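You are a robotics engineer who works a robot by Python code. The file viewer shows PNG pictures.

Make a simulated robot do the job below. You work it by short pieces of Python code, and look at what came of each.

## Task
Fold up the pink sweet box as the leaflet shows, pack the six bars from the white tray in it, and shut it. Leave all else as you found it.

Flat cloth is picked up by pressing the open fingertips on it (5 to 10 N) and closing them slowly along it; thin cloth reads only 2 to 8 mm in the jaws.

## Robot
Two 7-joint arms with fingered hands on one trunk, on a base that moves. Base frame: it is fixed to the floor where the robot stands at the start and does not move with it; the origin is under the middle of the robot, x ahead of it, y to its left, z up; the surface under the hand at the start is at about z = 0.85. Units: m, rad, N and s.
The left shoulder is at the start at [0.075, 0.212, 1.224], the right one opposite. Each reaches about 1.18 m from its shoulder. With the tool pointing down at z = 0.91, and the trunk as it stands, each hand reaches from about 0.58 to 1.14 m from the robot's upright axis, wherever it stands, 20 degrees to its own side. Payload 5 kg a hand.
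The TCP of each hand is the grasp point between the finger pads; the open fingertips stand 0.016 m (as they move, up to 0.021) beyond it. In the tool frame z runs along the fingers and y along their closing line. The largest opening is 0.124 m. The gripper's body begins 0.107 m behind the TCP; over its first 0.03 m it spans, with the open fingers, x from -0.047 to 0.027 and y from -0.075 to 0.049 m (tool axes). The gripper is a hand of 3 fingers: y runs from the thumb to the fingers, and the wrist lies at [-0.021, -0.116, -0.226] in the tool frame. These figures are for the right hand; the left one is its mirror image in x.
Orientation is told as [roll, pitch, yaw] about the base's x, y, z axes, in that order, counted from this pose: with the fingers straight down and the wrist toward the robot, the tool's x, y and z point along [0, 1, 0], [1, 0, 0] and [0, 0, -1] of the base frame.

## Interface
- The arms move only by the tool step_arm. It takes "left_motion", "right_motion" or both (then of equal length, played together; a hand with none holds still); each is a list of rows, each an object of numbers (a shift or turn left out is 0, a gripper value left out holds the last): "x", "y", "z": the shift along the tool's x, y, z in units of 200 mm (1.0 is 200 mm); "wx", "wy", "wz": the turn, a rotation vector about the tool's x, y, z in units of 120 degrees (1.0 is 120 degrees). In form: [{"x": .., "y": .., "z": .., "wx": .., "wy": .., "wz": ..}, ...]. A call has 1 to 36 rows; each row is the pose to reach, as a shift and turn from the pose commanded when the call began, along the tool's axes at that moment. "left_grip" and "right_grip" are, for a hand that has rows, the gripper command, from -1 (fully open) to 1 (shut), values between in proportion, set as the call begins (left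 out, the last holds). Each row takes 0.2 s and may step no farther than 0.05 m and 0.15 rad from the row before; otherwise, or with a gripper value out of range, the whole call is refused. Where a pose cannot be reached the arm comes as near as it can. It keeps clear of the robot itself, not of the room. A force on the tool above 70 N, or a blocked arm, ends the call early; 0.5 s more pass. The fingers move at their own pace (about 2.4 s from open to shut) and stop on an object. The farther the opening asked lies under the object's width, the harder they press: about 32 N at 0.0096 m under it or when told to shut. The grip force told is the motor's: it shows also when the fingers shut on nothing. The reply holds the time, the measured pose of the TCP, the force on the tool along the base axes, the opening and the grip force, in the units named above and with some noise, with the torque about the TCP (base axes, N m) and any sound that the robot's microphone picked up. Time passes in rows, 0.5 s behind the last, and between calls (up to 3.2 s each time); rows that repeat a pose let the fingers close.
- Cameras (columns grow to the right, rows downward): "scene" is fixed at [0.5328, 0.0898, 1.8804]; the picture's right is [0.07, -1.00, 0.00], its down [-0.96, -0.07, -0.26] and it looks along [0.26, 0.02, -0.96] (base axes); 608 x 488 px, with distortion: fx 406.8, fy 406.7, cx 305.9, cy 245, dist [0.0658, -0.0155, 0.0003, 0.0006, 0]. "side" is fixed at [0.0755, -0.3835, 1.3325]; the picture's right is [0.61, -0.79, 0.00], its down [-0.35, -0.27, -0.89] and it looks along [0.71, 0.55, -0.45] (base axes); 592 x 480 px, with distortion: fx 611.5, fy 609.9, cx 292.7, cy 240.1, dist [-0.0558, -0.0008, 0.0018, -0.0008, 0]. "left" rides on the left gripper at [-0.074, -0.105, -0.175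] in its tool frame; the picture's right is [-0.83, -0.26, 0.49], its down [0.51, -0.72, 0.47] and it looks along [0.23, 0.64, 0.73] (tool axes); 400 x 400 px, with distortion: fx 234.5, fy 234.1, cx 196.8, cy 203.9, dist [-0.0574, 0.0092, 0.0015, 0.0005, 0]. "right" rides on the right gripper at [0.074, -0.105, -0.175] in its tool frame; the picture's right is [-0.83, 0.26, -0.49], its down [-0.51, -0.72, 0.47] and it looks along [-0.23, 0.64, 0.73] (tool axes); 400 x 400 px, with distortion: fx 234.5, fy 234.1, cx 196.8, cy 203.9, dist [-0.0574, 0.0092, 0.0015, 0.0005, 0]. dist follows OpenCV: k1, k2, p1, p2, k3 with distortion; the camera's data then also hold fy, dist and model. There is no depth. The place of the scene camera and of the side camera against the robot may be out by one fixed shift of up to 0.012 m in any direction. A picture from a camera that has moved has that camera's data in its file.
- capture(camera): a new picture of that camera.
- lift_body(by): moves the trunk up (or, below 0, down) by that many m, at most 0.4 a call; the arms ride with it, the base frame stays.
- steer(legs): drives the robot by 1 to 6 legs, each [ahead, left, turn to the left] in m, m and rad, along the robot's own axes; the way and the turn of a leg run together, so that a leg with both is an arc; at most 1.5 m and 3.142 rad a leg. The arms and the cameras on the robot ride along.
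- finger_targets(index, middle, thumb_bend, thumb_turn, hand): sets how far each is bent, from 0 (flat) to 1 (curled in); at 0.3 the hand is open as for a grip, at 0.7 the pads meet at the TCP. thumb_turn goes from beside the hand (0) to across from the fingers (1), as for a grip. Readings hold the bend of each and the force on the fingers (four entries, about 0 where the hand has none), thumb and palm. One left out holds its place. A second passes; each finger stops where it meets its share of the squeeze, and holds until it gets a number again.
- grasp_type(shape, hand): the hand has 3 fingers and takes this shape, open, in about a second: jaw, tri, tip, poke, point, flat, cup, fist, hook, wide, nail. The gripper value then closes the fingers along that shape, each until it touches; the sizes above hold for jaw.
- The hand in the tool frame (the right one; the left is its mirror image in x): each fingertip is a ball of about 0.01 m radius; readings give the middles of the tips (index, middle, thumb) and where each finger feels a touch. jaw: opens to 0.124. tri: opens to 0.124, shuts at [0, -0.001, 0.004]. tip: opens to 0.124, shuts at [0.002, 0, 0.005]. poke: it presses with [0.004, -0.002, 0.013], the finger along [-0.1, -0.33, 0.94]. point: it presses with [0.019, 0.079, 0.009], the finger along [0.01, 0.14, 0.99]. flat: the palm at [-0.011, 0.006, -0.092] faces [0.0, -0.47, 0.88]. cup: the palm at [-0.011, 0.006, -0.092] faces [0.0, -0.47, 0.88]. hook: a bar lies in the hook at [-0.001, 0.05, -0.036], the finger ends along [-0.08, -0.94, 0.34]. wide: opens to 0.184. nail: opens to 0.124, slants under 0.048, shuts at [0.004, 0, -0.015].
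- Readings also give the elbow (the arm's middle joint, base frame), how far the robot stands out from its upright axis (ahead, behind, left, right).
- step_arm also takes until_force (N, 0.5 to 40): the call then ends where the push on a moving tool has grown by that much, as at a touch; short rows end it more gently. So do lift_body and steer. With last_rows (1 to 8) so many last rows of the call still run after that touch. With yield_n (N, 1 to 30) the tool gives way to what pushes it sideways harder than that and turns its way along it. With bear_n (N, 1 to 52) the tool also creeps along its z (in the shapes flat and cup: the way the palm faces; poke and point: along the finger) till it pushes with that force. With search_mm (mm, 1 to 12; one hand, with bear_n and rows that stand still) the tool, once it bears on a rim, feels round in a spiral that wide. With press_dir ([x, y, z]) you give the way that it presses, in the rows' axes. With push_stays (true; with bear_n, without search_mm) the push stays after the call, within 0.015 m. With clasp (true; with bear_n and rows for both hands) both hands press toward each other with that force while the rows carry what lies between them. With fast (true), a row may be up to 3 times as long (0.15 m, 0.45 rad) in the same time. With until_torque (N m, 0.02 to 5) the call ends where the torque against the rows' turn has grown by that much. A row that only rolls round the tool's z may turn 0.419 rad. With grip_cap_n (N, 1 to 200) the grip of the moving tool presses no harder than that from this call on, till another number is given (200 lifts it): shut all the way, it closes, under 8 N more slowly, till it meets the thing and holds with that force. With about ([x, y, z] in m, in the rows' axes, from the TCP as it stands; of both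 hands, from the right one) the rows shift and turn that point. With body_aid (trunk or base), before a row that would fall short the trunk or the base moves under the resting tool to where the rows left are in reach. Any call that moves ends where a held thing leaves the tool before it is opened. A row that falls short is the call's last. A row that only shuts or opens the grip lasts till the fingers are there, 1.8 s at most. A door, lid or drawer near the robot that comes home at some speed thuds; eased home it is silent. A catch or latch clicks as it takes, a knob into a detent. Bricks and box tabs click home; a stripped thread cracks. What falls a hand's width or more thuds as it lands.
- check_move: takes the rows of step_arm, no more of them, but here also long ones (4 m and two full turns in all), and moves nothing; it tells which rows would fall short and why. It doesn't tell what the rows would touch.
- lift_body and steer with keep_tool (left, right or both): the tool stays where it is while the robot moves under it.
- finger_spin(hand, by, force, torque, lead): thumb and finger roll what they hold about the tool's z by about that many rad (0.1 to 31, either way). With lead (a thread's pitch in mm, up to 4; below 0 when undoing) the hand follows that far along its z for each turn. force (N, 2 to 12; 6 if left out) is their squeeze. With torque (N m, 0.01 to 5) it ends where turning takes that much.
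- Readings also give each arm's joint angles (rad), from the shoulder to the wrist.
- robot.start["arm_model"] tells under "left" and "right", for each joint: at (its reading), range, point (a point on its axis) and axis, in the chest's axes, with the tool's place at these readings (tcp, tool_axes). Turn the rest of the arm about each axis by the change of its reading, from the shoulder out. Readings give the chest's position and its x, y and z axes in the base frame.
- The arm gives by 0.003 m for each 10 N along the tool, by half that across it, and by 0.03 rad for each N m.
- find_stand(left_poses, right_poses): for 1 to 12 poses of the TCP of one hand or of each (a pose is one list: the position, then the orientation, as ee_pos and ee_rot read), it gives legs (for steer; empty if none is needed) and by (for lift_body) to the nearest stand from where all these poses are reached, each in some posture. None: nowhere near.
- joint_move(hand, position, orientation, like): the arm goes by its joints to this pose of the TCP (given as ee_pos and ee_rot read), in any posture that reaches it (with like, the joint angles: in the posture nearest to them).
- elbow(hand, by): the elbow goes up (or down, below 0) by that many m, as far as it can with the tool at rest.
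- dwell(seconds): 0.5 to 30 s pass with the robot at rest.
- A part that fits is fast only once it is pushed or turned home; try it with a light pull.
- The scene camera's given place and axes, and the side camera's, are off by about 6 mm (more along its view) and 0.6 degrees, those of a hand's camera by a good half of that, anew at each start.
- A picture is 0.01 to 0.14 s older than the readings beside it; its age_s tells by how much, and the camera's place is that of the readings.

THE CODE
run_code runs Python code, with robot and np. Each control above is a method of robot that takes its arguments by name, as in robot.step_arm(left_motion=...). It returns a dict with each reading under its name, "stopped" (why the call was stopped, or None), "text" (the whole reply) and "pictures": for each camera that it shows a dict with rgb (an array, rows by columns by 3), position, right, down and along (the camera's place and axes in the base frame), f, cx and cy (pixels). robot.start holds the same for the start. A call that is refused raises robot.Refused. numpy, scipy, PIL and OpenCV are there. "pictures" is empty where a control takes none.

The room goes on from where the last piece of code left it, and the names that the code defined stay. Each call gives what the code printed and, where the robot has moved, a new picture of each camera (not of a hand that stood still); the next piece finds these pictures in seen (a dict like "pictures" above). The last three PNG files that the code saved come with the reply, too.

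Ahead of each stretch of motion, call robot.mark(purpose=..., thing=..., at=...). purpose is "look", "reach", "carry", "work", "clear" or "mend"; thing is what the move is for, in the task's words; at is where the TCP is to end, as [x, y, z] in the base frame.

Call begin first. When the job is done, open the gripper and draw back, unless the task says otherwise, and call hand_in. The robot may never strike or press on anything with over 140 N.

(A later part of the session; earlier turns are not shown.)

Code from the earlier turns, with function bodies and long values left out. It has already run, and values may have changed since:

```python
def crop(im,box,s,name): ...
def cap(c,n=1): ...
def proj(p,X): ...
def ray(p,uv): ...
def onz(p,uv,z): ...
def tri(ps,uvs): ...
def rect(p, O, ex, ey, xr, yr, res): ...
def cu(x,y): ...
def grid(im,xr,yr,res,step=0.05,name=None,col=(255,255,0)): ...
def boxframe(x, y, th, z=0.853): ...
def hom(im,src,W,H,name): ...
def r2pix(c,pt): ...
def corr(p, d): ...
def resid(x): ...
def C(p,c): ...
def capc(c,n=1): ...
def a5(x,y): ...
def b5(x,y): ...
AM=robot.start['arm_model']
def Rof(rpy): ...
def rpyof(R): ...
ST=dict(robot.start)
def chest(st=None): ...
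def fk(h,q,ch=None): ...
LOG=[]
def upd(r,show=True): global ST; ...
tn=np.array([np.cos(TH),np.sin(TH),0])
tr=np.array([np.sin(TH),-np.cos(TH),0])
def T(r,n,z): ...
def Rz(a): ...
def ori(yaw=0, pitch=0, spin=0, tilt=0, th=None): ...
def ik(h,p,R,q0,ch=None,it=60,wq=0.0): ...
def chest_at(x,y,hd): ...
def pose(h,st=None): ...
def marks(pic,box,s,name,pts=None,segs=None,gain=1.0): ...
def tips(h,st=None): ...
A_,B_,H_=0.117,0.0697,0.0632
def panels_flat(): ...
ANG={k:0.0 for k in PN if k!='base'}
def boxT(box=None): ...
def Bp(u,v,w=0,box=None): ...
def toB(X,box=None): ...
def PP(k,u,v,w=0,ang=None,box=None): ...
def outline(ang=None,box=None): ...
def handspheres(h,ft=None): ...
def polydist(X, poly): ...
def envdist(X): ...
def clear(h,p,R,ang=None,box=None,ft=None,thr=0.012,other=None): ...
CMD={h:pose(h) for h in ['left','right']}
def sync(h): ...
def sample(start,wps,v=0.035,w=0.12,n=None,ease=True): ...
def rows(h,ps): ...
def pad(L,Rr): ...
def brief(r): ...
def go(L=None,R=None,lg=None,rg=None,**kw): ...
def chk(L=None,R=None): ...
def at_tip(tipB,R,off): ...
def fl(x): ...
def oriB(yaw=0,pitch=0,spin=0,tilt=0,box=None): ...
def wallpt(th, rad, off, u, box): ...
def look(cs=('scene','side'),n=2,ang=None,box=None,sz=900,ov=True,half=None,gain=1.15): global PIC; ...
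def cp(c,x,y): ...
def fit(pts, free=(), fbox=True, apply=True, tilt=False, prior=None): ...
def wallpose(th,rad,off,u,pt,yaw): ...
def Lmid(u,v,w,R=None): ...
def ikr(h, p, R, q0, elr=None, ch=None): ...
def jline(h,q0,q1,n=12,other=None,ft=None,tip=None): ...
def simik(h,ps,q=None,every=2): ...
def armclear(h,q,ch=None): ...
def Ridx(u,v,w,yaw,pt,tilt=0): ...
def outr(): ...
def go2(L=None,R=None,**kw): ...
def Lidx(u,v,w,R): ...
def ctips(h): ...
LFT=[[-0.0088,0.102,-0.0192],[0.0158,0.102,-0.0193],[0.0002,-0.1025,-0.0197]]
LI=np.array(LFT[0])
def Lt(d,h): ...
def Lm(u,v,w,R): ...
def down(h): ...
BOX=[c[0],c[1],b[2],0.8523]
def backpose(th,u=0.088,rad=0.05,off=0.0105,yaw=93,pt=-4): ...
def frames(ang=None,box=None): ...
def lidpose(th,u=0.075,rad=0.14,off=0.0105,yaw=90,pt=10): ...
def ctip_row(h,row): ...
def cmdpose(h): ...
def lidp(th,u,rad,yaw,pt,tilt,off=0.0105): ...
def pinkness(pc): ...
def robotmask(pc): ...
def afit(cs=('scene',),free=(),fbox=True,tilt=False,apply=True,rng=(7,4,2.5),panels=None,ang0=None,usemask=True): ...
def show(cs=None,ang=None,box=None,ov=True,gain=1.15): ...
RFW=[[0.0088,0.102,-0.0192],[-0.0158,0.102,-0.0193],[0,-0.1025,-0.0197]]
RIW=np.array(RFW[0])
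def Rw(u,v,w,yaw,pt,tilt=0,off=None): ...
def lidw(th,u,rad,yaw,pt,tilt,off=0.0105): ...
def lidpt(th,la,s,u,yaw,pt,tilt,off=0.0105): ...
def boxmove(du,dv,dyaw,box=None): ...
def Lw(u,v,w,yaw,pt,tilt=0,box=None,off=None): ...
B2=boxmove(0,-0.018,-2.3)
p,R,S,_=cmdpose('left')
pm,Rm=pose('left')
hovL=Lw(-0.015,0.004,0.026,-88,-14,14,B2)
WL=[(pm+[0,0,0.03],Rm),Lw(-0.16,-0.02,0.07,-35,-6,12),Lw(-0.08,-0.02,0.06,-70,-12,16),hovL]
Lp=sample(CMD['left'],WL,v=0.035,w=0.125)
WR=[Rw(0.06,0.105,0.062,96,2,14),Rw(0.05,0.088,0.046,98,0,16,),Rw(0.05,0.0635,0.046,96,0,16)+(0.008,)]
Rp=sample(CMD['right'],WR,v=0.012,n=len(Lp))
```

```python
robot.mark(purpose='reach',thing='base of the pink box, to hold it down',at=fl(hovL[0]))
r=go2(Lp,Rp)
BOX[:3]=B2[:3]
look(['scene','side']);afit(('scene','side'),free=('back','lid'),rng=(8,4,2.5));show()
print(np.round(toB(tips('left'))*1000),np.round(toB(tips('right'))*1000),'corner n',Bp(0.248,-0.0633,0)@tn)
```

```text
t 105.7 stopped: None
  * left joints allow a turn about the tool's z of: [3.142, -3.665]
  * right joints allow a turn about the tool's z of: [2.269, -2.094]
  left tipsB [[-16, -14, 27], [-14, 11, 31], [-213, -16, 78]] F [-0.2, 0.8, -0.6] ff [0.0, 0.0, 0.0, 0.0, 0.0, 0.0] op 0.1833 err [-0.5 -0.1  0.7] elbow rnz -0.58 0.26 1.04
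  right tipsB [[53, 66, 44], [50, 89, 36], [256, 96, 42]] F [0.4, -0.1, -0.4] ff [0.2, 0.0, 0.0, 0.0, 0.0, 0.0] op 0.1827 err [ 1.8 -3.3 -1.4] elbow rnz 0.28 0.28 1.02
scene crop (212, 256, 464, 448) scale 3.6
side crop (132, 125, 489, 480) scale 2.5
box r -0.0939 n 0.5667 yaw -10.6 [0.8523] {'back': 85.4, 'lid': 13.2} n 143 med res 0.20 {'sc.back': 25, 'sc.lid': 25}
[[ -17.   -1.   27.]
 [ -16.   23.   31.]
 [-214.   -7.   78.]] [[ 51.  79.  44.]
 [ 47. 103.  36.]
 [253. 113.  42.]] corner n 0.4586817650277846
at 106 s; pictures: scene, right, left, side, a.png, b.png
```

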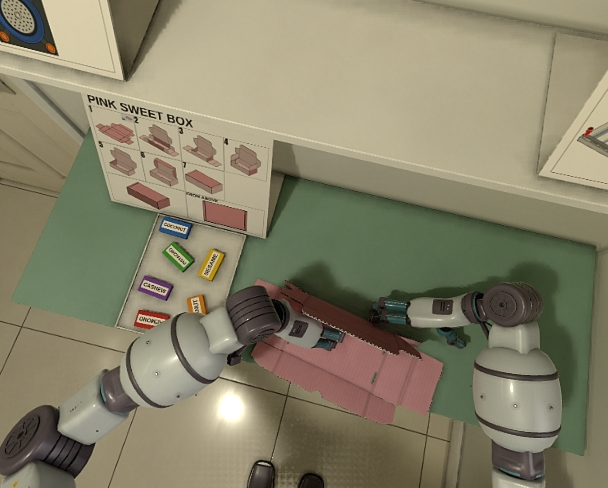

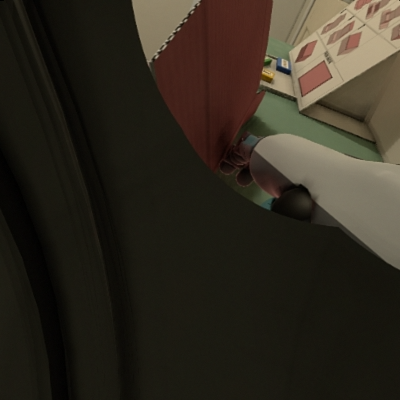

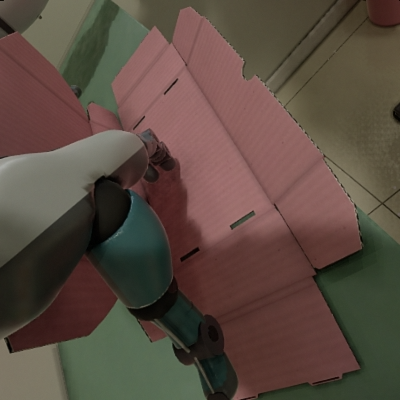

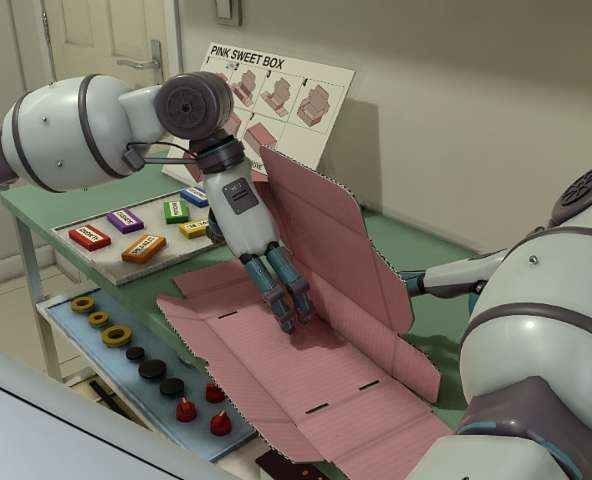

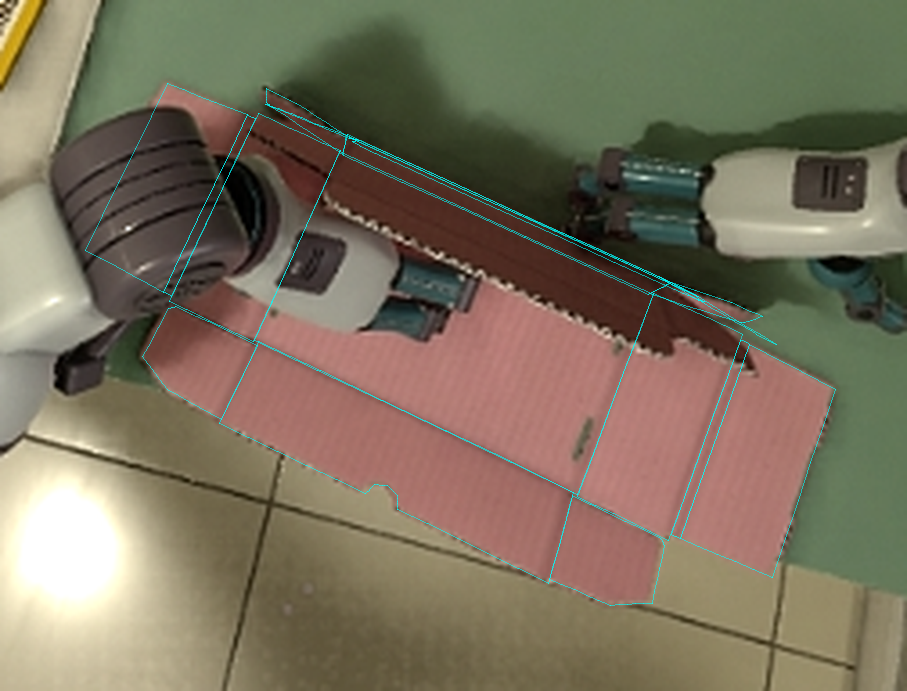

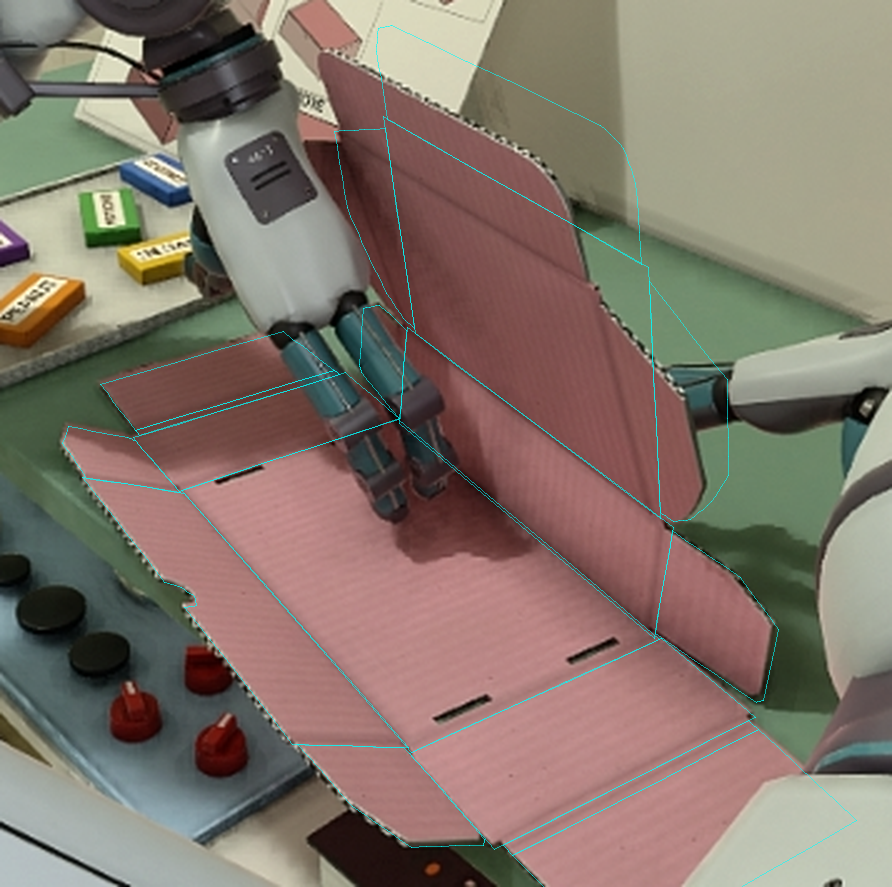

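```python
ANG.update(lid=24,back=86)
B2=boxmove(0,-0.008,-0.7)
pR,RR=CMD['right'];dv=Bp(0,-1,0)-Bp(0,0,0)
Rp=[(pR+dv*d,RR) for d in(0.004,0.008,0.0095)]
tg=Lw(-0.015,0.003,0.013,-88,-14,14,B2)
Lp=sample(CMD['left'],[tg],n=3,ease=False)
robot.mark(purpose='work',thing='hold the base of the pink box down',at=fl(tg[0]))
r=go2(Lp,Rp)
p0,R0_=CMD['left']
r=go([(p0-[0,0,d],R0_) for d in (0.006,0.011,0.014,0.014,0.014)],None,bear_n=32,push_stays=True,press_dir=down('left'))
BOX[:3]=B2[:3]
look(['scene','side']);afit(('scene','side'),free=('back','lid'),rng=(5,3,2),usemask=False,panels=['base','front','earFR','earFL','sideR','innerR','innerL','tuck','dustR','earBR']);show()
print(np.round(toB(tips('left'))*1000),np.round(toB(tips('right'))*1000),'corner n',Bp(0.248,-0.0633,0)@tn)
```

```text
t 106.8 stopped: None
  * left joints allow a turn about the tool's z of: [3.142, -3.665]
  * right joints allow a turn about the tool's z of: [2.269, -2.094]
  left tipsB [[-18, -6, 13], [-16, 19, 18], [-214, -13, 65]] F [-0.2, -0.2, 0.5] ff [0.0, 0.1, 0.0, 0.1, 0.0, 0.1] op 0.1833 err [-0.   1.1  0.2] elbow rnz -0.59 0.25 1.03
  right tipsB [[51, 69, 45], [47, 93, 36], [252, 102, 42]] F [-0.5, 0.9, 0.0] ff [0.1, 0.1, 0.0, 0.0, 0.0, 0.1] op 0.1834 err [ 0.8 -2.7 -1.1] elbow rnz 0.28 0.27 1.01
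t 108.3 stopped: None
  * left_mean force: [0.96, 9.91, 25.49]
  * left_touch: [[-0.0109, 0.112, -0.0133], -, -]
  * right_mean force: [0.47, -0.58, -0.04]
  * right_touch: [[0.0166, 0.1018, -0.0168], -, -]
  * left joints allow a turn about the tool's z of: [3.142, -3.84]
  left tipsB [[-13, -3, 9], [-15, 18, 11], [-216, -12, 40]] F [2.8, 8.6, 26.8] ff [26.2, 0.1, 0.1, 0.1, 0.0, 0.0] op 0.1841 err [0. 0. 0.] elbow rnz -0.59 0.24 1.03
  right tipsB [[49, 70, 41], [45, 93, 34], [251, 102, 40]] F [0.3, -0.6, 0.2] ff [0.7, 0.0, 0.1, 0.0, 0.0, 0.0] op 0.1835 err [ 1.4 -1.2 -3.1] elbow rnz 0.28 0.27 1.01
scene crop (212, 258, 464, 449) scale 3.6
side crop (129, 126, 489, 480) scale 2.5
box r -0.0960 n 0.5607 yaw -12.1 [0.8523] {'back': 87.7, 'lid': 22.6} n 242 med res 0.40 {}
[[ -12.    3.    9.]
 [ -15.   24.   11.]
 [-215.  -12.   40.]] [[ 48.  78.  41.]
 [ 43. 100.  34.]
 [249. 115.  40.]] corner n 0.4467682429079818
at 108 s; pictures: scene, right, left, side, a.png, b.png
```

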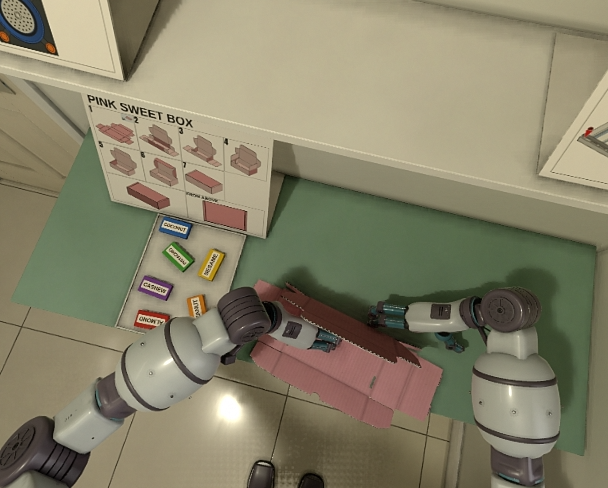

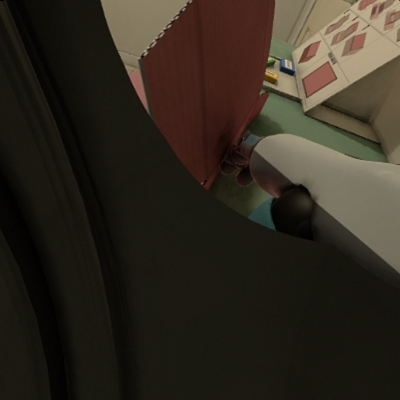

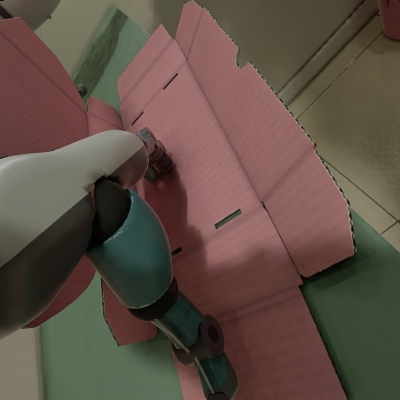

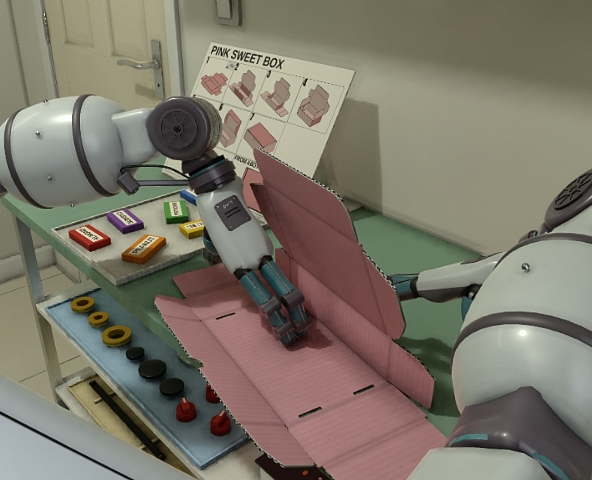

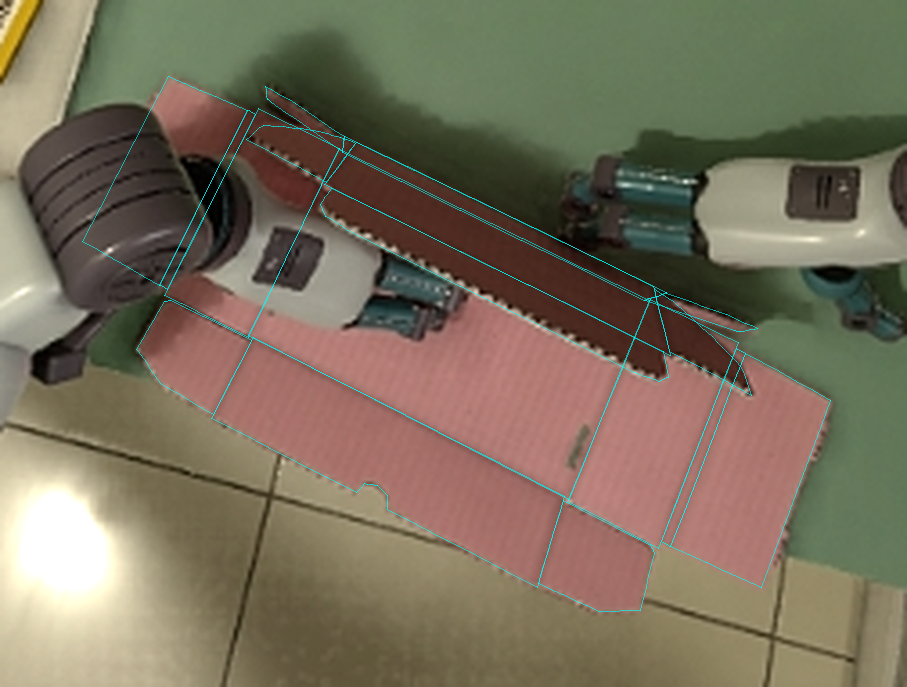

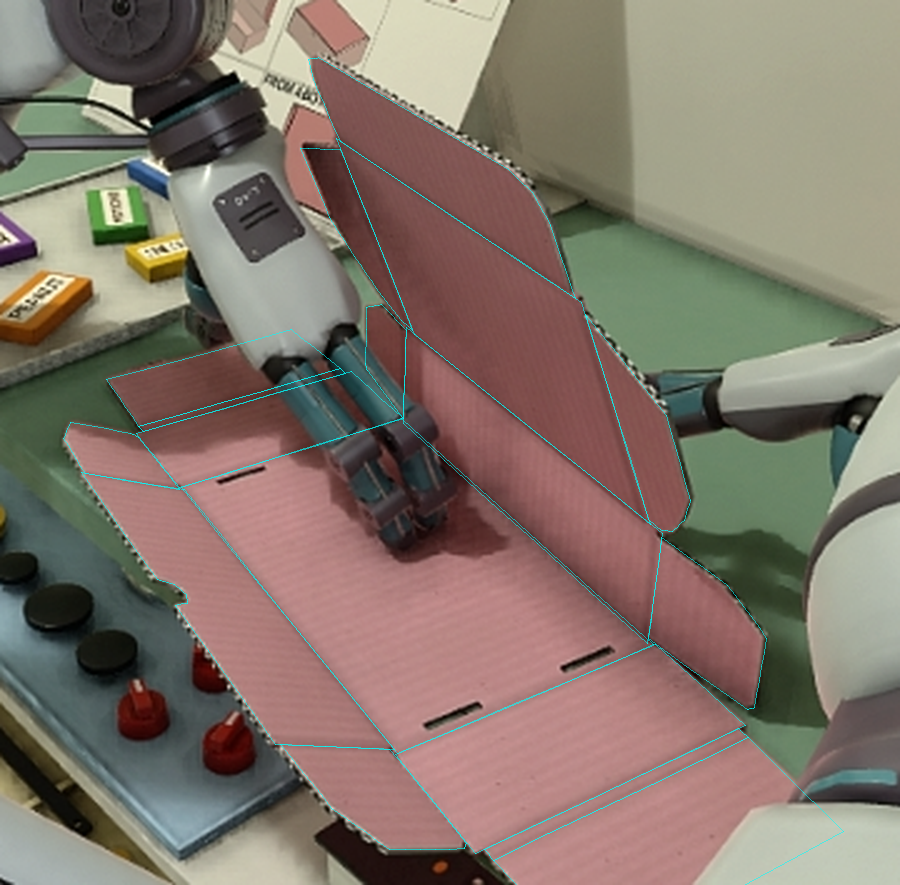

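```python
pl=pose('left')
def lid_at(th,margin=0.0):
    for la in np.arange(30,-40,-1):
        c=clear('left',*pl,ang={'back':th,'lid':la},thr=0.05)
        m=min([v for k,v in c.items() if any(s in k for s in('lid','dust','tuck'))]+[99])
        if m>1.2+margin: return la,min(((v,k) for k,v in c.items() if any(s in k for s in('lid','dust','tuck','back'))))
for th in(95,100,105,110,115,120,125): print(th,lid_at(th))
```

```text
95 (np.int64(20), (1.4, 'palm-dustL'))
100 (np.int64(12), (1.5, 'palm-dustL'))
105 (np.int64(4), (1.8, 'palm-dustL'))
110 (np.int64(-4), (2.2, 'palm-dustL'))
115 (np.int64(-12), (2.7, 'palm-dustL'))
120 (np.int64(-19), (1.4, 'palm-dustL'))
125 (np.int64(-27), (2.4, 'palm-dustL'))
at 108 s; pictures: none, as the robot has not moved
```

```python
WR=[lidw(100,0.046,0.049,97,0,18,off=0.008),lidw(112,0.043,0.052,97,0,18,off=0.008),lidw(122,0.04,0.052,96,0,17,off=0.008)]
Rp=sample(CMD['right'],WR,v=0.0075)
print(len(Rp),clear('right',*Rp[-1],ang={'back':118,'lid':-16},ft=RFW,thr=0.012,other=pl))
robot.mark(purpose='work',thing='straighten the lid of the pink box',at=fl(Rp[-1][0]))
r=go2(None,Rp)
ANG.update(back=116,lid=-13)
look(['scene','side']);afit(('scene','side'),free=('back','lid'),fbox=False,rng=(8,4,2),usemask=False,panels=['tuck','dustR','earBR','earBL']);show()
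```

```text
6 {'index-back': -6.6, 'middle-back': 10.7, 'index-lid': 0.2}
t 110.0 stopped: None
  * left_touch: [[-0.014, 0.1095, -0.0116], -, -]
  * right_touch: [[0.0133, 0.1096, -0.0127], -, -]
  * right joints allow a turn about the tool's z of: [2.094, -2.269]
  left tipsB [[-12, 1, 10], [-15, 26, 14], [-215, -12, 40]] F [1.0, 8.8, 32.5] ff [30.4, 0.0, 0.0, 0.0, 0.1, 0.0] op 0.1841 err [ 0.4 -1.1  1.3] elbow rnz -0.59 0.23 1.03
  right tipsB [[43, 55, 47], [40, 78, 38], [246, 79, 43]] F [5.3, -4.1, 0.5] ff [5.9, 0.1, 0.0, 0.1, 0.0, 0.0] op 0.1835 err [ 2.1 -3.9 -0.8] elbow rnz 0.30 0.25 1.01
scene crop (212, 256, 464, 449) scale 3.6
side crop (132, 126, 487, 480) scale 2.5
box r -0.0960 n 0.5607 yaw -12.1 [0.8523] {'back': 115.5, 'lid': -7.9} n 96 med res 0.49 {}
at 110 s; pictures: scene, right, side, a.png, b.png
```

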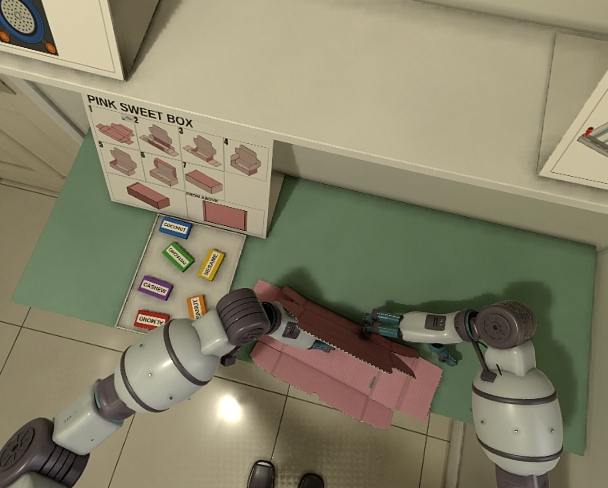

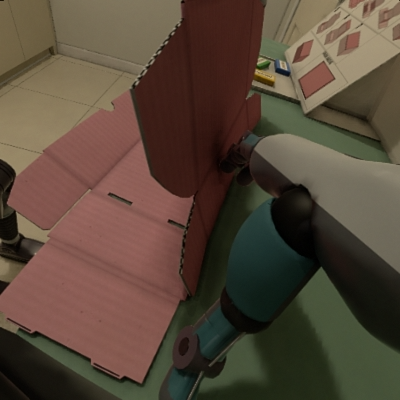

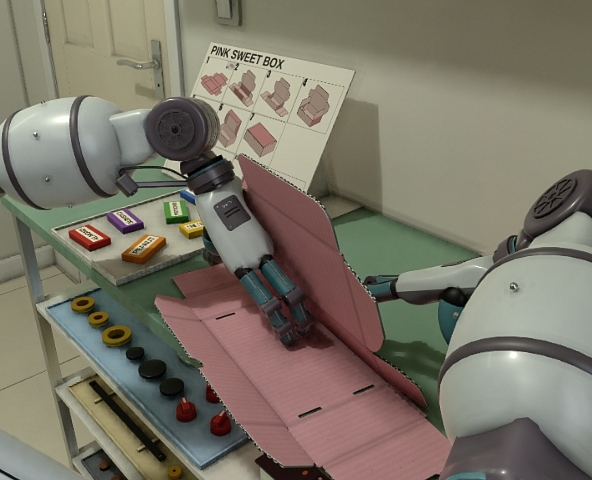

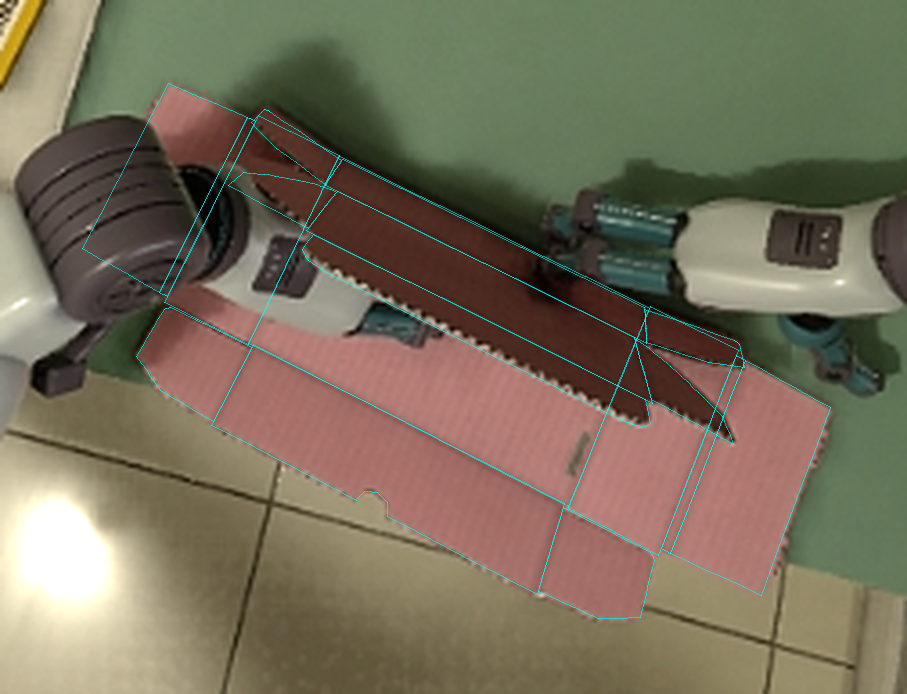

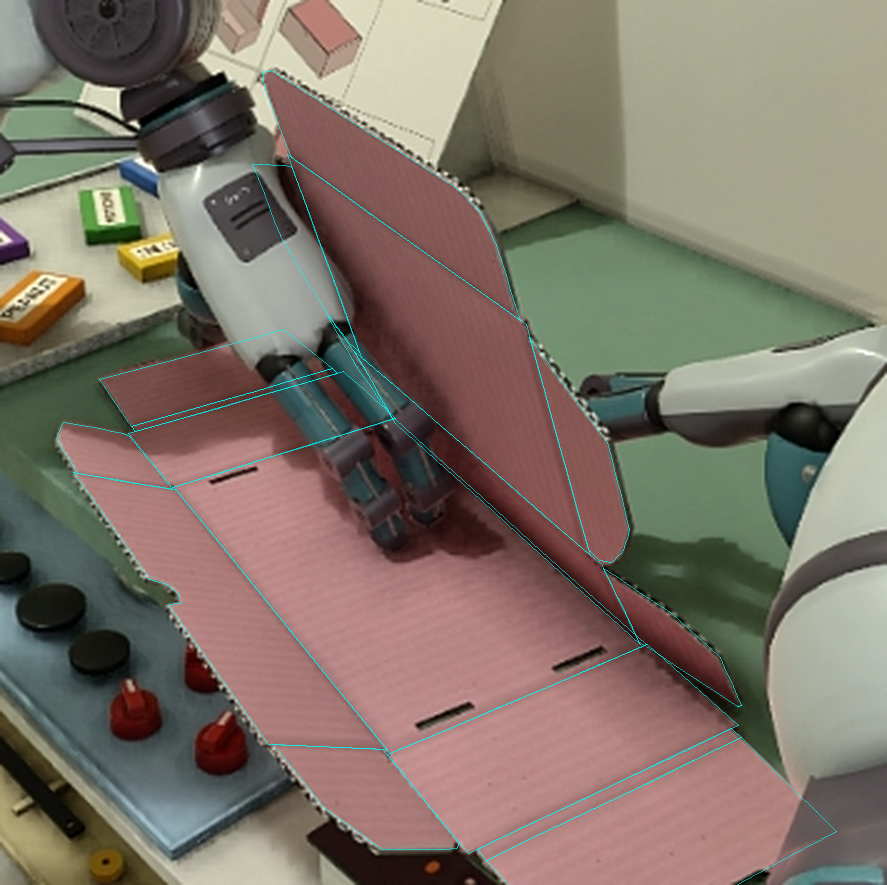

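```python
WR=[lidw(126,0.04,0.052,96,0,17,off=0.008),lidw(129.5,0.04,0.052,96,0,17,off=0.008)]
r=go2(None,WR+[WR[-1]]*1)
ANG.update(back=122,lid=-18)
look(['scene','side']);afit(('scene','side'),free=('back','lid'),fbox=False,rng=(8,4,2),usemask=False,panels=['tuck','dustR','earBR','earBL'])
Rp=sample(CMD['right'],[lidw(112,0.046,0.052,97,0,18,off=0.009),lidw(92,0.06,0.052,96,1,16,off=0.011),Rw(0.085,0.098,0.056,93,2,12)],v=0.014)
robot.mark(purpose='clear',thing='back wall of the pink box',at=fl(Rp[-1][0]))
r=go2(None,Rp)
ANG.update(back=88,lid=2)
look(['scene','side']);afit(('scene','side'),free=('back','lid','dustL'),fbox=False,rng=(10,4,2),usemask=False,panels=['tuck','dustR','earBR','earBL','dustL']);show()
```

```text
t 111.3 stopped: None
  * left_touch: [[-0.0136, 0.1095, -0.0121], -, -]
  * right_touch: [[0.0136, 0.1111, -0.0133], -, -]
  * right joints allow a turn about the tool's z of: [2.094, -2.269]
  left tipsB [[-13, 1, 11], [-15, 26, 14], [-214, -12, 39]] F [0.7, 6.5, 29.9] ff [29.9, 0.0, 0.0, 0.0, 0.1, 0.0] op 0.1841 err [ 0.2 -1.5  0.8] elbow rnz -0.59 0.23 1.02
  right tipsB [[41, 49, 46], [39, 72, 36], [245, 73, 41]] F [7.2, -2.2, 1.8] ff [7.2, 0.0, 0.0, 0.0, 0.0, 0.0] op 0.1833 err [ 2.9 -2.2  0.3] elbow rnz 0.30 0.24 1.00
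scene crop (212, 256, 464, 449) scale 3.6
side crop (132, 131, 487, 480) scale 2.5
box r -0.0960 n 0.5607 yaw -12.1 [0.8523] {'back': 121.8, 'lid': -16.3} n 93 med res 0.51 {}
t 113.9 stopped: None
  * left_touch: [[-0.0142, 0.1103, -0.0128], -, -]
  * right joints allow a turn about the tool's z of: [2.269, -2.094]
  left tipsB [[-11, 2, 8], [-15, 26, 14], [-214, -12, 40]] F [2.4, 6.1, 31.1] ff [31.3, 0.1, 0.0, 0.0, 0.1, 0.1] op 0.1834 err [ 0.2 -1.4  0.8] elbow rnz -0.59 0.24 1.03
  right tipsB [[86, 101, 54], [84, 125, 48], [290, 118, 46]] F [-0.3, 0.1, 0.0] ff [0.1, 0.1, 0.1, 0.0, 0.0, 0.0] op 0.1832 err [ 2.6 -1.4 -0.7] elbow rnz 0.32 0.25 1.02
scene crop (212, 256, 464, 449) scale 3.6
side crop (132, 107, 487, 480) scale 2.4
box r -0.0960 n 0.5607 yaw -12.1 [0.8523] {'back': 81.5, 'lid': 0.2, 'dustL': 0.3} n 129 med res 0.42 {'sc.dustL': 10, 'si.dustL': 21}
at 114 s; pictures: scene, right, side, a.png, b.png
```

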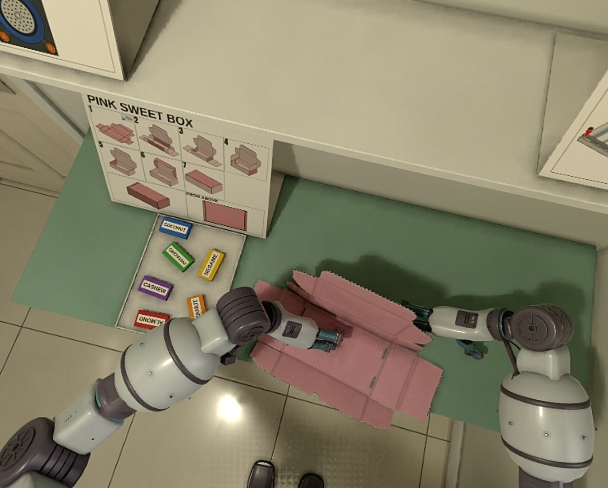

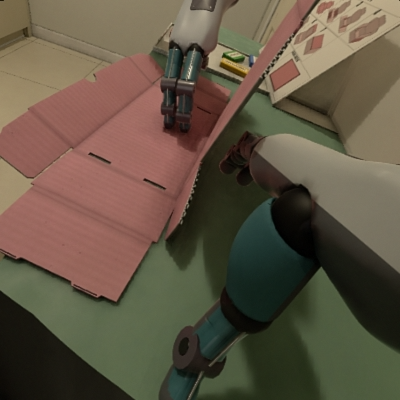

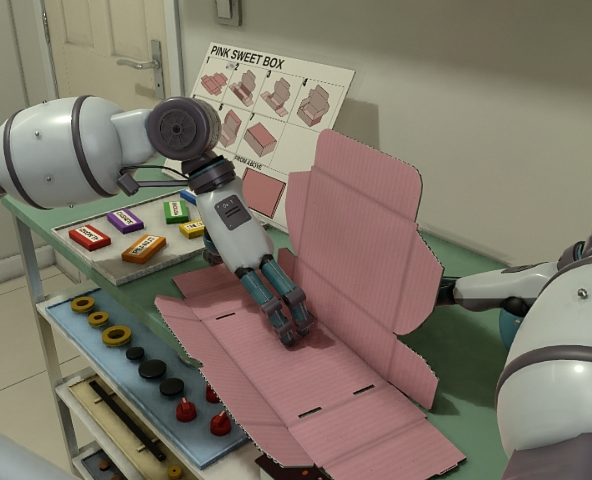

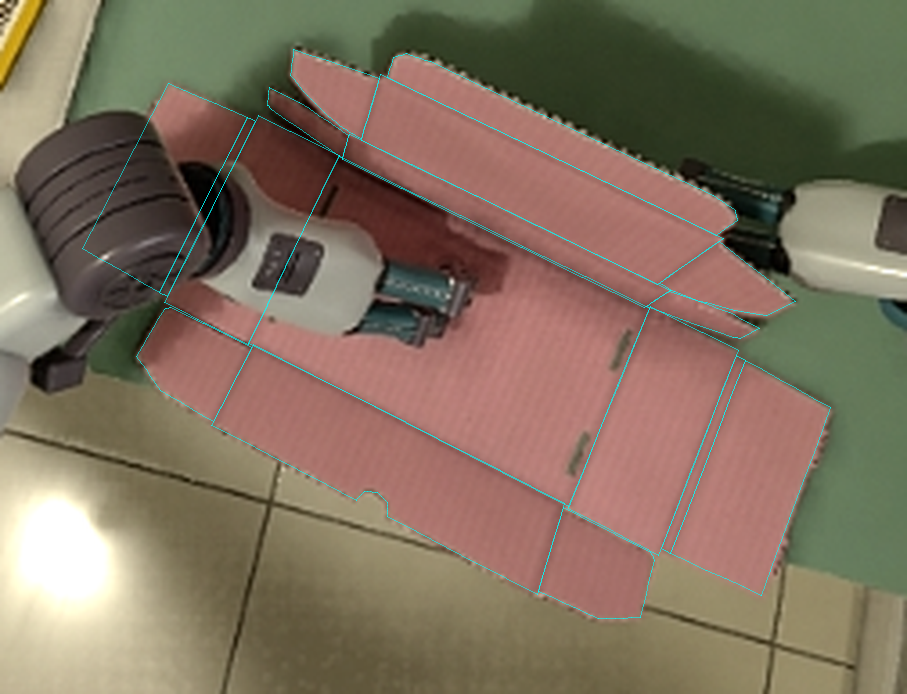

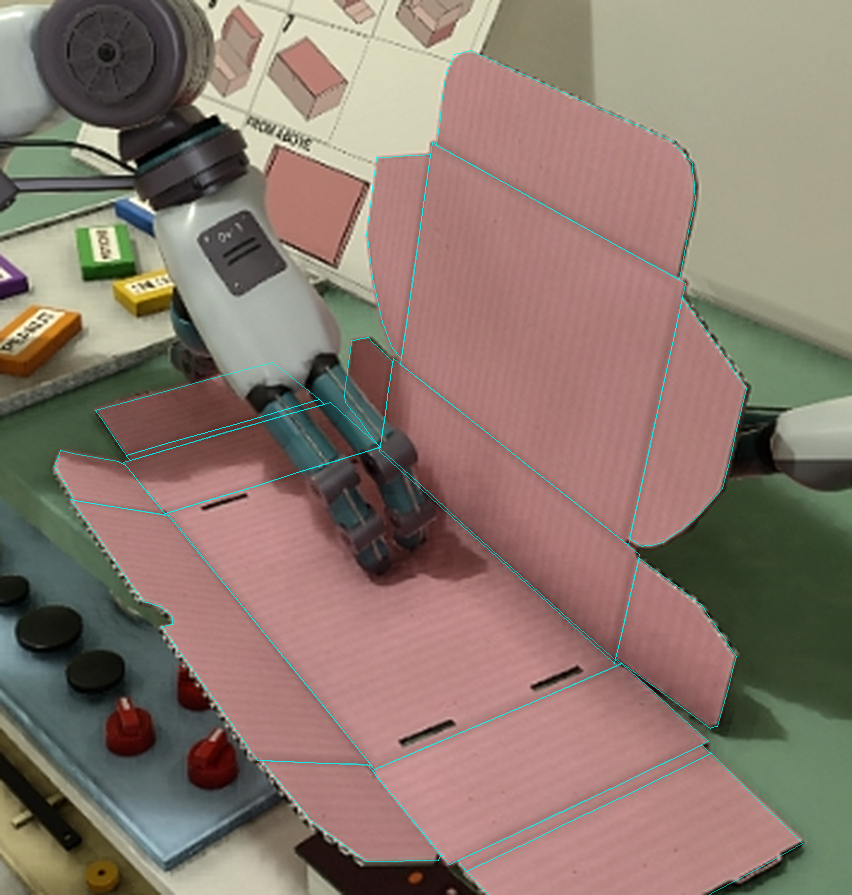

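```python
RMW=np.array(RFW[1])
def frontw(th,u,rad,yaw,pt,tilt=0,off=0.011):
    a=np.radians(th);return Rw(u,-(B_+rad*np.cos(a)+off*np.sin(a)),-0.001+rad*np.sin(a)-off*np.cos(a),yaw,pt,tilt,off=RMW)
pl=pose('left')
for th in(135,140,143): print(th,{k:v for k,v in clear('left',*pl,ang={'front':th},thr=0.02).items() if 'front' in k or 'earF' in k})
st=frontw(12,0.085,0.056,22,32)
WA=[Rw(0.15,0.108,0.058,90,0,8),Rw(0.205,0.098,0.062,78,0,4),Rw(0.205,0.03,0.07,60,6,0),Rw(0.165,-0.10,0.07,38,18,0),Rw(0.105,-0.165,0.035,24,29,0),Rw(0.075,-0.152,0.003,22,32,0),st]
Ra=sample(CMD['right'],WA,v=0.04,w=0.12);print(len(Ra))
for i,a in enumerate(Ra): print(i,np.round(toB(a[0]+a[1]@RIW),3),clear('right',*a,ft=RFW,thr=0.012,other=pl))
q=simik('right',Ra,every=2)
spec=[(35,0.085,0.054,22,31),(60,0.085,0.053,22,26),(90,0.085,0.052,22,18),(115,0.085,0.052,22,12),(135,0.085,0.052,22,7),(149,0.085,0.052,22,4)]
WF=[frontw(*s) for s in spec]
for s,a in zip(spec,WF): print(s[0],np.round(toB(a[0]+a[1]@RMW),3),clear('right',*a,ang={'front':min(s[0],142)},ft=RFW,thr=0.012,other=pl))
Rf=sample(st,WF,v=0.015);print(len(Rf));q=simik('right',Rf,q=q,every=3)
```

```text
135 {'index-front': 4.5}
140 {'index-front': 1.6}
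143 {'index-front': 1.1}
17
0 [0.106 0.104 0.057] {}
1 [0.144 0.108 0.058] {}
2 [0.178 0.109 0.06 ] {}
3 [0.204 0.099 0.062] {}
4 [0.211 0.08  0.065] {}
5 [0.209 0.055 0.067] {}
6 [0.205 0.029 0.07 ] {}
7 [ 0.2   -0.001  0.073] {}
8 [ 0.192 -0.035  0.074] {}
9 [ 0.182 -0.067  0.073] {}
10 [ 0.169 -0.094  0.071] {}
11 [ 0.151 -0.119  0.066] {}
12 [ 0.129 -0.144  0.055] {}
13 [ 0.109 -0.162  0.039] {}
14 [ 0.088 -0.162  0.014] {}
15 [ 0.071 -0.148  0.001] {}
16 [ 0.062 -0.136 -0.   ] {'middle-front': 7.1}
0 [ 0.76  0.56 -0.34  1.44  1.35 -1.66 -1.  ] 0.0 el 0.33 0.24 1.02 {}
2 [ 0.64  0.67 -0.24  1.56  1.34 -1.58 -0.96] 0.0 el 0.38 0.18 1.03 {'rwall': 0.025}
4 [ 0.38  0.74 -0.07  1.8   1.3  -1.41 -0.78] 0.0 el 0.41 0.09 1.01 {'rwall': -0.005}
6 [ 0.09  0.71  0.07  2.08  1.15 -1.23 -0.55] 0.0 el 0.40 -0.01 1.00 {'rwall': 0.001}
8 [-0.17  0.59  0.17  2.29  0.95 -1.08 -0.41] 0.0 el 0.36 -0.12 0.98 {'rwall': 0.047}
10 [-0.38  0.36  0.16  2.44  0.7  -0.94 -0.35] 0.0 el 0.26 -0.22 0.97 {}
12 [-0.56  0.1   0.03  2.46  0.46 -0.66 -0.42] 0.0001 el 0.14 -0.31 0.99 {}
14 [-0.62 -0.06 -0.09  2.31  0.36 -0.33 -0.5 ] 0.0 el 0.06 -0.33 1.01 {}
16 [-0.55 -0.11 -0.11  2.23  0.33 -0.31 -0.52] 0.0 el 0.03 -0.31 0.99 {}
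35 [ 0.085 -0.12   0.021] {'index-front': 4.7, 'middle-front': -3.5}
60 [ 0.085 -0.106  0.039] {'index-front': 8.0, 'middle-front': -0.1}
90 [ 0.085 -0.081  0.051] {'index-front': 9.2, 'middle-front': -0.0}
115 [ 0.085 -0.058  0.051] {'index-front': 8.3, 'middle-front': -0.0}
135 [ 0.085 -0.041  0.044] {'index-front': 6.4, 'middle-front': -0.0}
149 [ 0.085 -0.031  0.035] {'index-front': -0.8, 'middle-front': -6.4}
10
0 [-0.55 -0.12 -0.11  2.25  0.32 -0.34 -0.52] 0.0001 el 0.03 -0.31 0.99 {}
3 [-0.5  -0.23 -0.07  2.37  0.23 -0.62 -0.51] 0.0 el -0.02 -0.28 0.98 {}
6 [-0.31 -0.34 -0.03  2.44  0.05 -1.07 -0.47] 0.0 el -0.07 -0.20 0.95 {}
9 [-0.11 -0.37  0.01  2.39 -0.07 -1.36 -0.44] 0.0 el -0.09 -0.11 0.92 {}
at 114 s; pictures: none, as the robot has not moved
```

```python
for s in LOG[-16:]:
    e=np.array(s['right_elbow']);print(s['clock'],np.round(s['right_joint angles'],2),'el %.2f %.2f %.2f'%(e@tr,e@tn,e[2]),np.round(s['right_ee_pos'],3),np.round(s['right_ee_rot'],2))
WA=[Rw(0.135,0.106,0.068,88,-4,8),Rw(0.172,0.098,0.08,70,-6,6),Rw(0.168,0.05,0.082,52,-2,4),Rw(0.145,-0.04,0.085,38,8,0),Rw(0.115,-0.13,0.068,28,22,0),Rw(0.085,-0.163,0.028,23,30,0),Rw(0.068,-0.15,0.003,22,32,0),st]
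Ra=sample(CMD['right'],WA,v=0.04,w=0.12);print(len(Ra))
for i,a in enumerate(Ra): print(i,np.round(toB(a[0]+a[1]@RIW),3),clear('right',*a,ft=RFW,thr=0.014,other=pl))
q=simik('right',Ra,every=2)
```

```text
73.4 [ 0.56  0.42 -0.09  1.64  1.1  -1.67 -1.08] el 0.28 0.18 0.96 [ 0.577 -0.215  0.871] [ 0.01 -0.04  1.2 ]
76.7 [ 0.74  0.52 -0.09  1.4   1.12 -1.72 -1.21] el 0.33 0.24 1.01 [ 0.617 -0.34   0.895] [-0.    0.05  1.18]
80.1 [ 1.1   0.31 -0.2   0.73  1.16 -1.8  -1.3 ] el 0.23 0.37 1.10 [ 0.718 -0.251  0.89 ] [ 0.31 -0.13  1.24]
81.8 [ 1.1   0.31 -0.2   0.73  1.16 -1.8  -1.31] el 0.23 0.37 1.10 [ 0.715 -0.252  0.889] [ 0.31 -0.13  1.24]
85.2 [ 0.28  0.51 -0.07  2.06  1.11 -1.48 -0.89] el 0.32 0.06 0.94 [ 0.478 -0.16   0.893] [-0.1  -0.1   1.11]
88.7 [ 0.77  0.46 -0.16  1.4   1.37 -1.71 -1.03] el 0.30 0.26 1.01 [ 0.628 -0.218  0.93 ] [ 0.18 -0.2   1.2 ]
89.9 [ 0.89  0.44 -0.23  1.15  1.35 -1.76 -1.1 ] el 0.28 0.30 1.04 [ 0.654 -0.243  0.908] [ 0.28 -0.15  1.2 ]
90.8 [ 0.9   0.44 -0.23  1.14  1.35 -1.77 -1.09] el 0.28 0.30 1.04 [ 0.654 -0.243  0.907] [ 0.28 -0.15  1.2 ]
94.1 [ 0.39  0.47 -0.22  2.05  0.85 -1.54 -0.61] el 0.30 0.10 0.94 [ 0.503 -0.132  0.887] [-0.08  0.07  0.94]
101.7 [ 0.86  0.41 -0.23  1.26  1.28 -1.78 -1.1 ] el 0.27 0.29 1.03 [ 0.647 -0.213  0.909] [ 0.21 -0.11  1.28]
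105.7 [ 0.83  0.43 -0.37  1.34  1.28 -1.78 -1.02] el 0.28 0.28 1.02 [ 0.613 -0.172  0.876] [0.28 0.   1.35]
106.8 [ 0.81  0.44 -0.37  1.37  1.28 -1.78 -1.  ] el 0.28 0.27 1.01 [ 0.603 -0.169  0.876] [0.28 0.   1.35]
108.3 [ 0.8   0.44 -0.37  1.37  1.28 -1.78 -1.  ] el 0.28 0.27 1.01 [ 0.604 -0.167  0.874] [0.28 0.   1.35]
110.0 [ 0.76  0.49 -0.4   1.48  1.34 -1.71 -0.88] el 0.30 0.25 1.01 [ 0.578 -0.153  0.878] [ 0.3  -0.    1.28]
111.3 [ 0.74  0.49 -0.4   1.49  1.35 -1.7  -0.88] el 0.30 0.24 1.00 [ 0.573 -0.149  0.876] [ 0.3  -0.01  1.28]
113.9 [ 0.77  0.53 -0.35  1.42  1.35 -1.66 -0.99] el 0.32 0.25 1.02 [ 0.604 -0.208  0.884] [ 0.21 -0.03  1.24]
17
0 [0.106 0.103 0.062] {'index-back': 13.1, 'index-lid': 12.8, 'index-dustR': 12.8}
1 [0.136 0.106 0.068] {}
2 [0.151 0.106 0.075] {}
3 [0.165 0.102 0.08 ] {'index-dustR': 12.5}
4 [0.175 0.094 0.081] {'index-dustR': 12.9}
5 [0.174 0.078 0.082] {'index-dustR': 9.8}
6 [0.169 0.057 0.082] {}
7 [0.164 0.032 0.084] {}
8 [ 0.156 -0.001  0.085] {}
9 [ 0.147 -0.034  0.085] {}
10 [ 0.137 -0.068  0.084] {}
11 [ 0.127 -0.103  0.078] {}
12 [ 0.115 -0.13   0.068] {}
13 [ 0.097 -0.151  0.048] {'middle-front': 13.8}
14 [ 0.081 -0.163  0.022] {}
15 [ 0.067 -0.149  0.003] {}
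16 [ 0.062 -0.136 -0.   ] {'middle-front': 7.1}
0 [ 0.76  0.57 -0.34  1.46  1.34 -1.66 -0.96] 0.0 el 0.33 0.24 1.02 {}
2 [ 0.68  0.66 -0.28  1.64  1.27 -1.62 -0.79] 0.0 el 0.37 0.20 1.03 {'rwall': 0.031}
4 [ 0.52  0.72 -0.18  1.83  1.19 -1.52 -0.54] 0.0 el 0.40 0.14 1.02 {'rwall': 0.006}
6 [ 0.31  0.72 -0.09  2.06  1.04 -1.41 -0.27] 0.0 el 0.40 0.07 1.00 {'rwall': 0.004}
8 [ 0.05  0.65 -0.02  2.31  0.78 -1.28 -0.06] 0.0001 el 0.38 -0.03 0.98 {'rwall': 0.027}
10 [-0.22  0.49 -0.03  2.48  0.44 -1.1   0.03] 0.0001 el 0.31 -0.15 0.96 {}
12 [-0.49  0.26 -0.1   2.5   0.14 -0.73 -0.01] 0.0001 el 0.21 -0.28 0.98 {}
14 [-0.6   0.06 -0.18  2.32 -0.05 -0.33 -0.05] 0.0 el 0.11 -0.33 1.00 {}
16 [-0.53  0.01 -0.19  2.23 -0.07 -0.29 -0.05] 0.0 el 0.09 -0.30 0.98 {}
at 114 s; pictures: none, as the robot has not moved
```

```python
def swivel(h,p,R,q,dz,steps=40):
    q=np.array(q,float);z0=fk(h,q)[2][3][2];rg=np.array(AM[h]['range'])
    for _ in range(400):
        t,Rt,pts,axs=fk(h,q)
        if abs(pts[3][2]-z0)>=abs(dz): break
        J=np.r_[np.cross(axs,t-pts).T,0.3*axs.T];nv=np.linalg.svd(J)[2][-1]
        d=fk(h,q+nv*1e-3)[2][3][2]-pts[3][2];q2=q+nv*np.sign(d*dz)*0.01
        if (q2<rg[:,0]+0.02).any() or (q2>rg[:,1]-0.02).any(): print('limit');break
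        q=ik(h,p,R,q2)[0]
    pts=fk(h,q)[2];return q,(round(pts[3]@tr,3),round(pts[3]@tn,3),round(pts[3][2],3))
q0=ST['right_joint angles']
for dz in(-0.02,-0.035,-0.05):
    q,e=swivel('right',*CMD['right'],q0,dz);print(dz,np.round(q,2),e,armclear('right',q))
q,e=swivel('right',*CMD['right'],q0,-0.035);q=simik('right',Ra,q=q,every=2);q=simik('right',Rf,q=q,every=3)
```

```text
-0.02 [ 0.74  0.45 -0.23  1.43  1.25 -1.75 -1.01] (np.float64(0.289), np.float64(0.243), np.float64(0.999)) {}
-0.035 [ 0.72  0.38 -0.13  1.43  1.15 -1.83 -1.04] (np.float64(0.259), np.float64(0.245), np.float64(0.984)) {}
-0.05 [ 0.72  0.27  0.01  1.43  1.01 -1.93 -1.1 ] (np.float64(0.214), np.float64(0.249), np.float64(0.97)) {}
0 [ 0.72  0.41 -0.12  1.47  1.14 -1.83 -1.02] 0.0 el 0.27 0.24 0.99 {}
2 [ 0.64  0.47 -0.06  1.64  1.08 -1.81 -0.87] 0.0 el 0.30 0.20 0.98 {}
4 [ 0.5   0.48  0.03  1.83  1.   -1.76 -0.66] 0.0 el 0.31 0.15 0.96 {}
6 [ 0.31  0.42  0.11  2.06  0.88 -1.67 -0.45] 0.0 el 0.29 0.07 0.93 {}
8 [ 0.08  0.31  0.15  2.31  0.7  -1.52 -0.33] 0.0 el 0.24 -0.03 0.90 {}
10 [-0.2   0.15  0.12  2.48  0.49 -1.26 -0.33] 0.0001 el 0.16 -0.16 0.91 {}
12 [-0.5  -0.03  0.03  2.5   0.38 -0.81 -0.44] 0.0001 el 0.08 -0.29 0.97 {}
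14 [-0.63 -0.1  -0.09  2.32  0.36 -0.36 -0.54] 0.0001 el 0.04 -0.33 1.01 {}
16 [-0.55 -0.12 -0.11  2.23  0.35 -0.31 -0.55] 0.0 el 0.03 -0.31 0.99 {}
0 [-0.55 -0.13 -0.1   2.25  0.34 -0.34 -0.55] 0.0002 el 0.02 -0.31 0.99 {}
3 [-0.5  -0.25 -0.06  2.37  0.24 -0.62 -0.53] 0.0 el -0.03 -0.28 0.98 {}
6 [-0.31 -0.36 -0.02  2.44  0.06 -1.07 -0.49] 0.0 el -0.08 -0.20 0.95 {}
9 [-0.11 -0.4   0.02  2.39 -0.07 -1.35 -0.46] 0.0 el -0.10 -0.11 0.93 {}
at 114 s; pictures: none, as the robot has not moved
```

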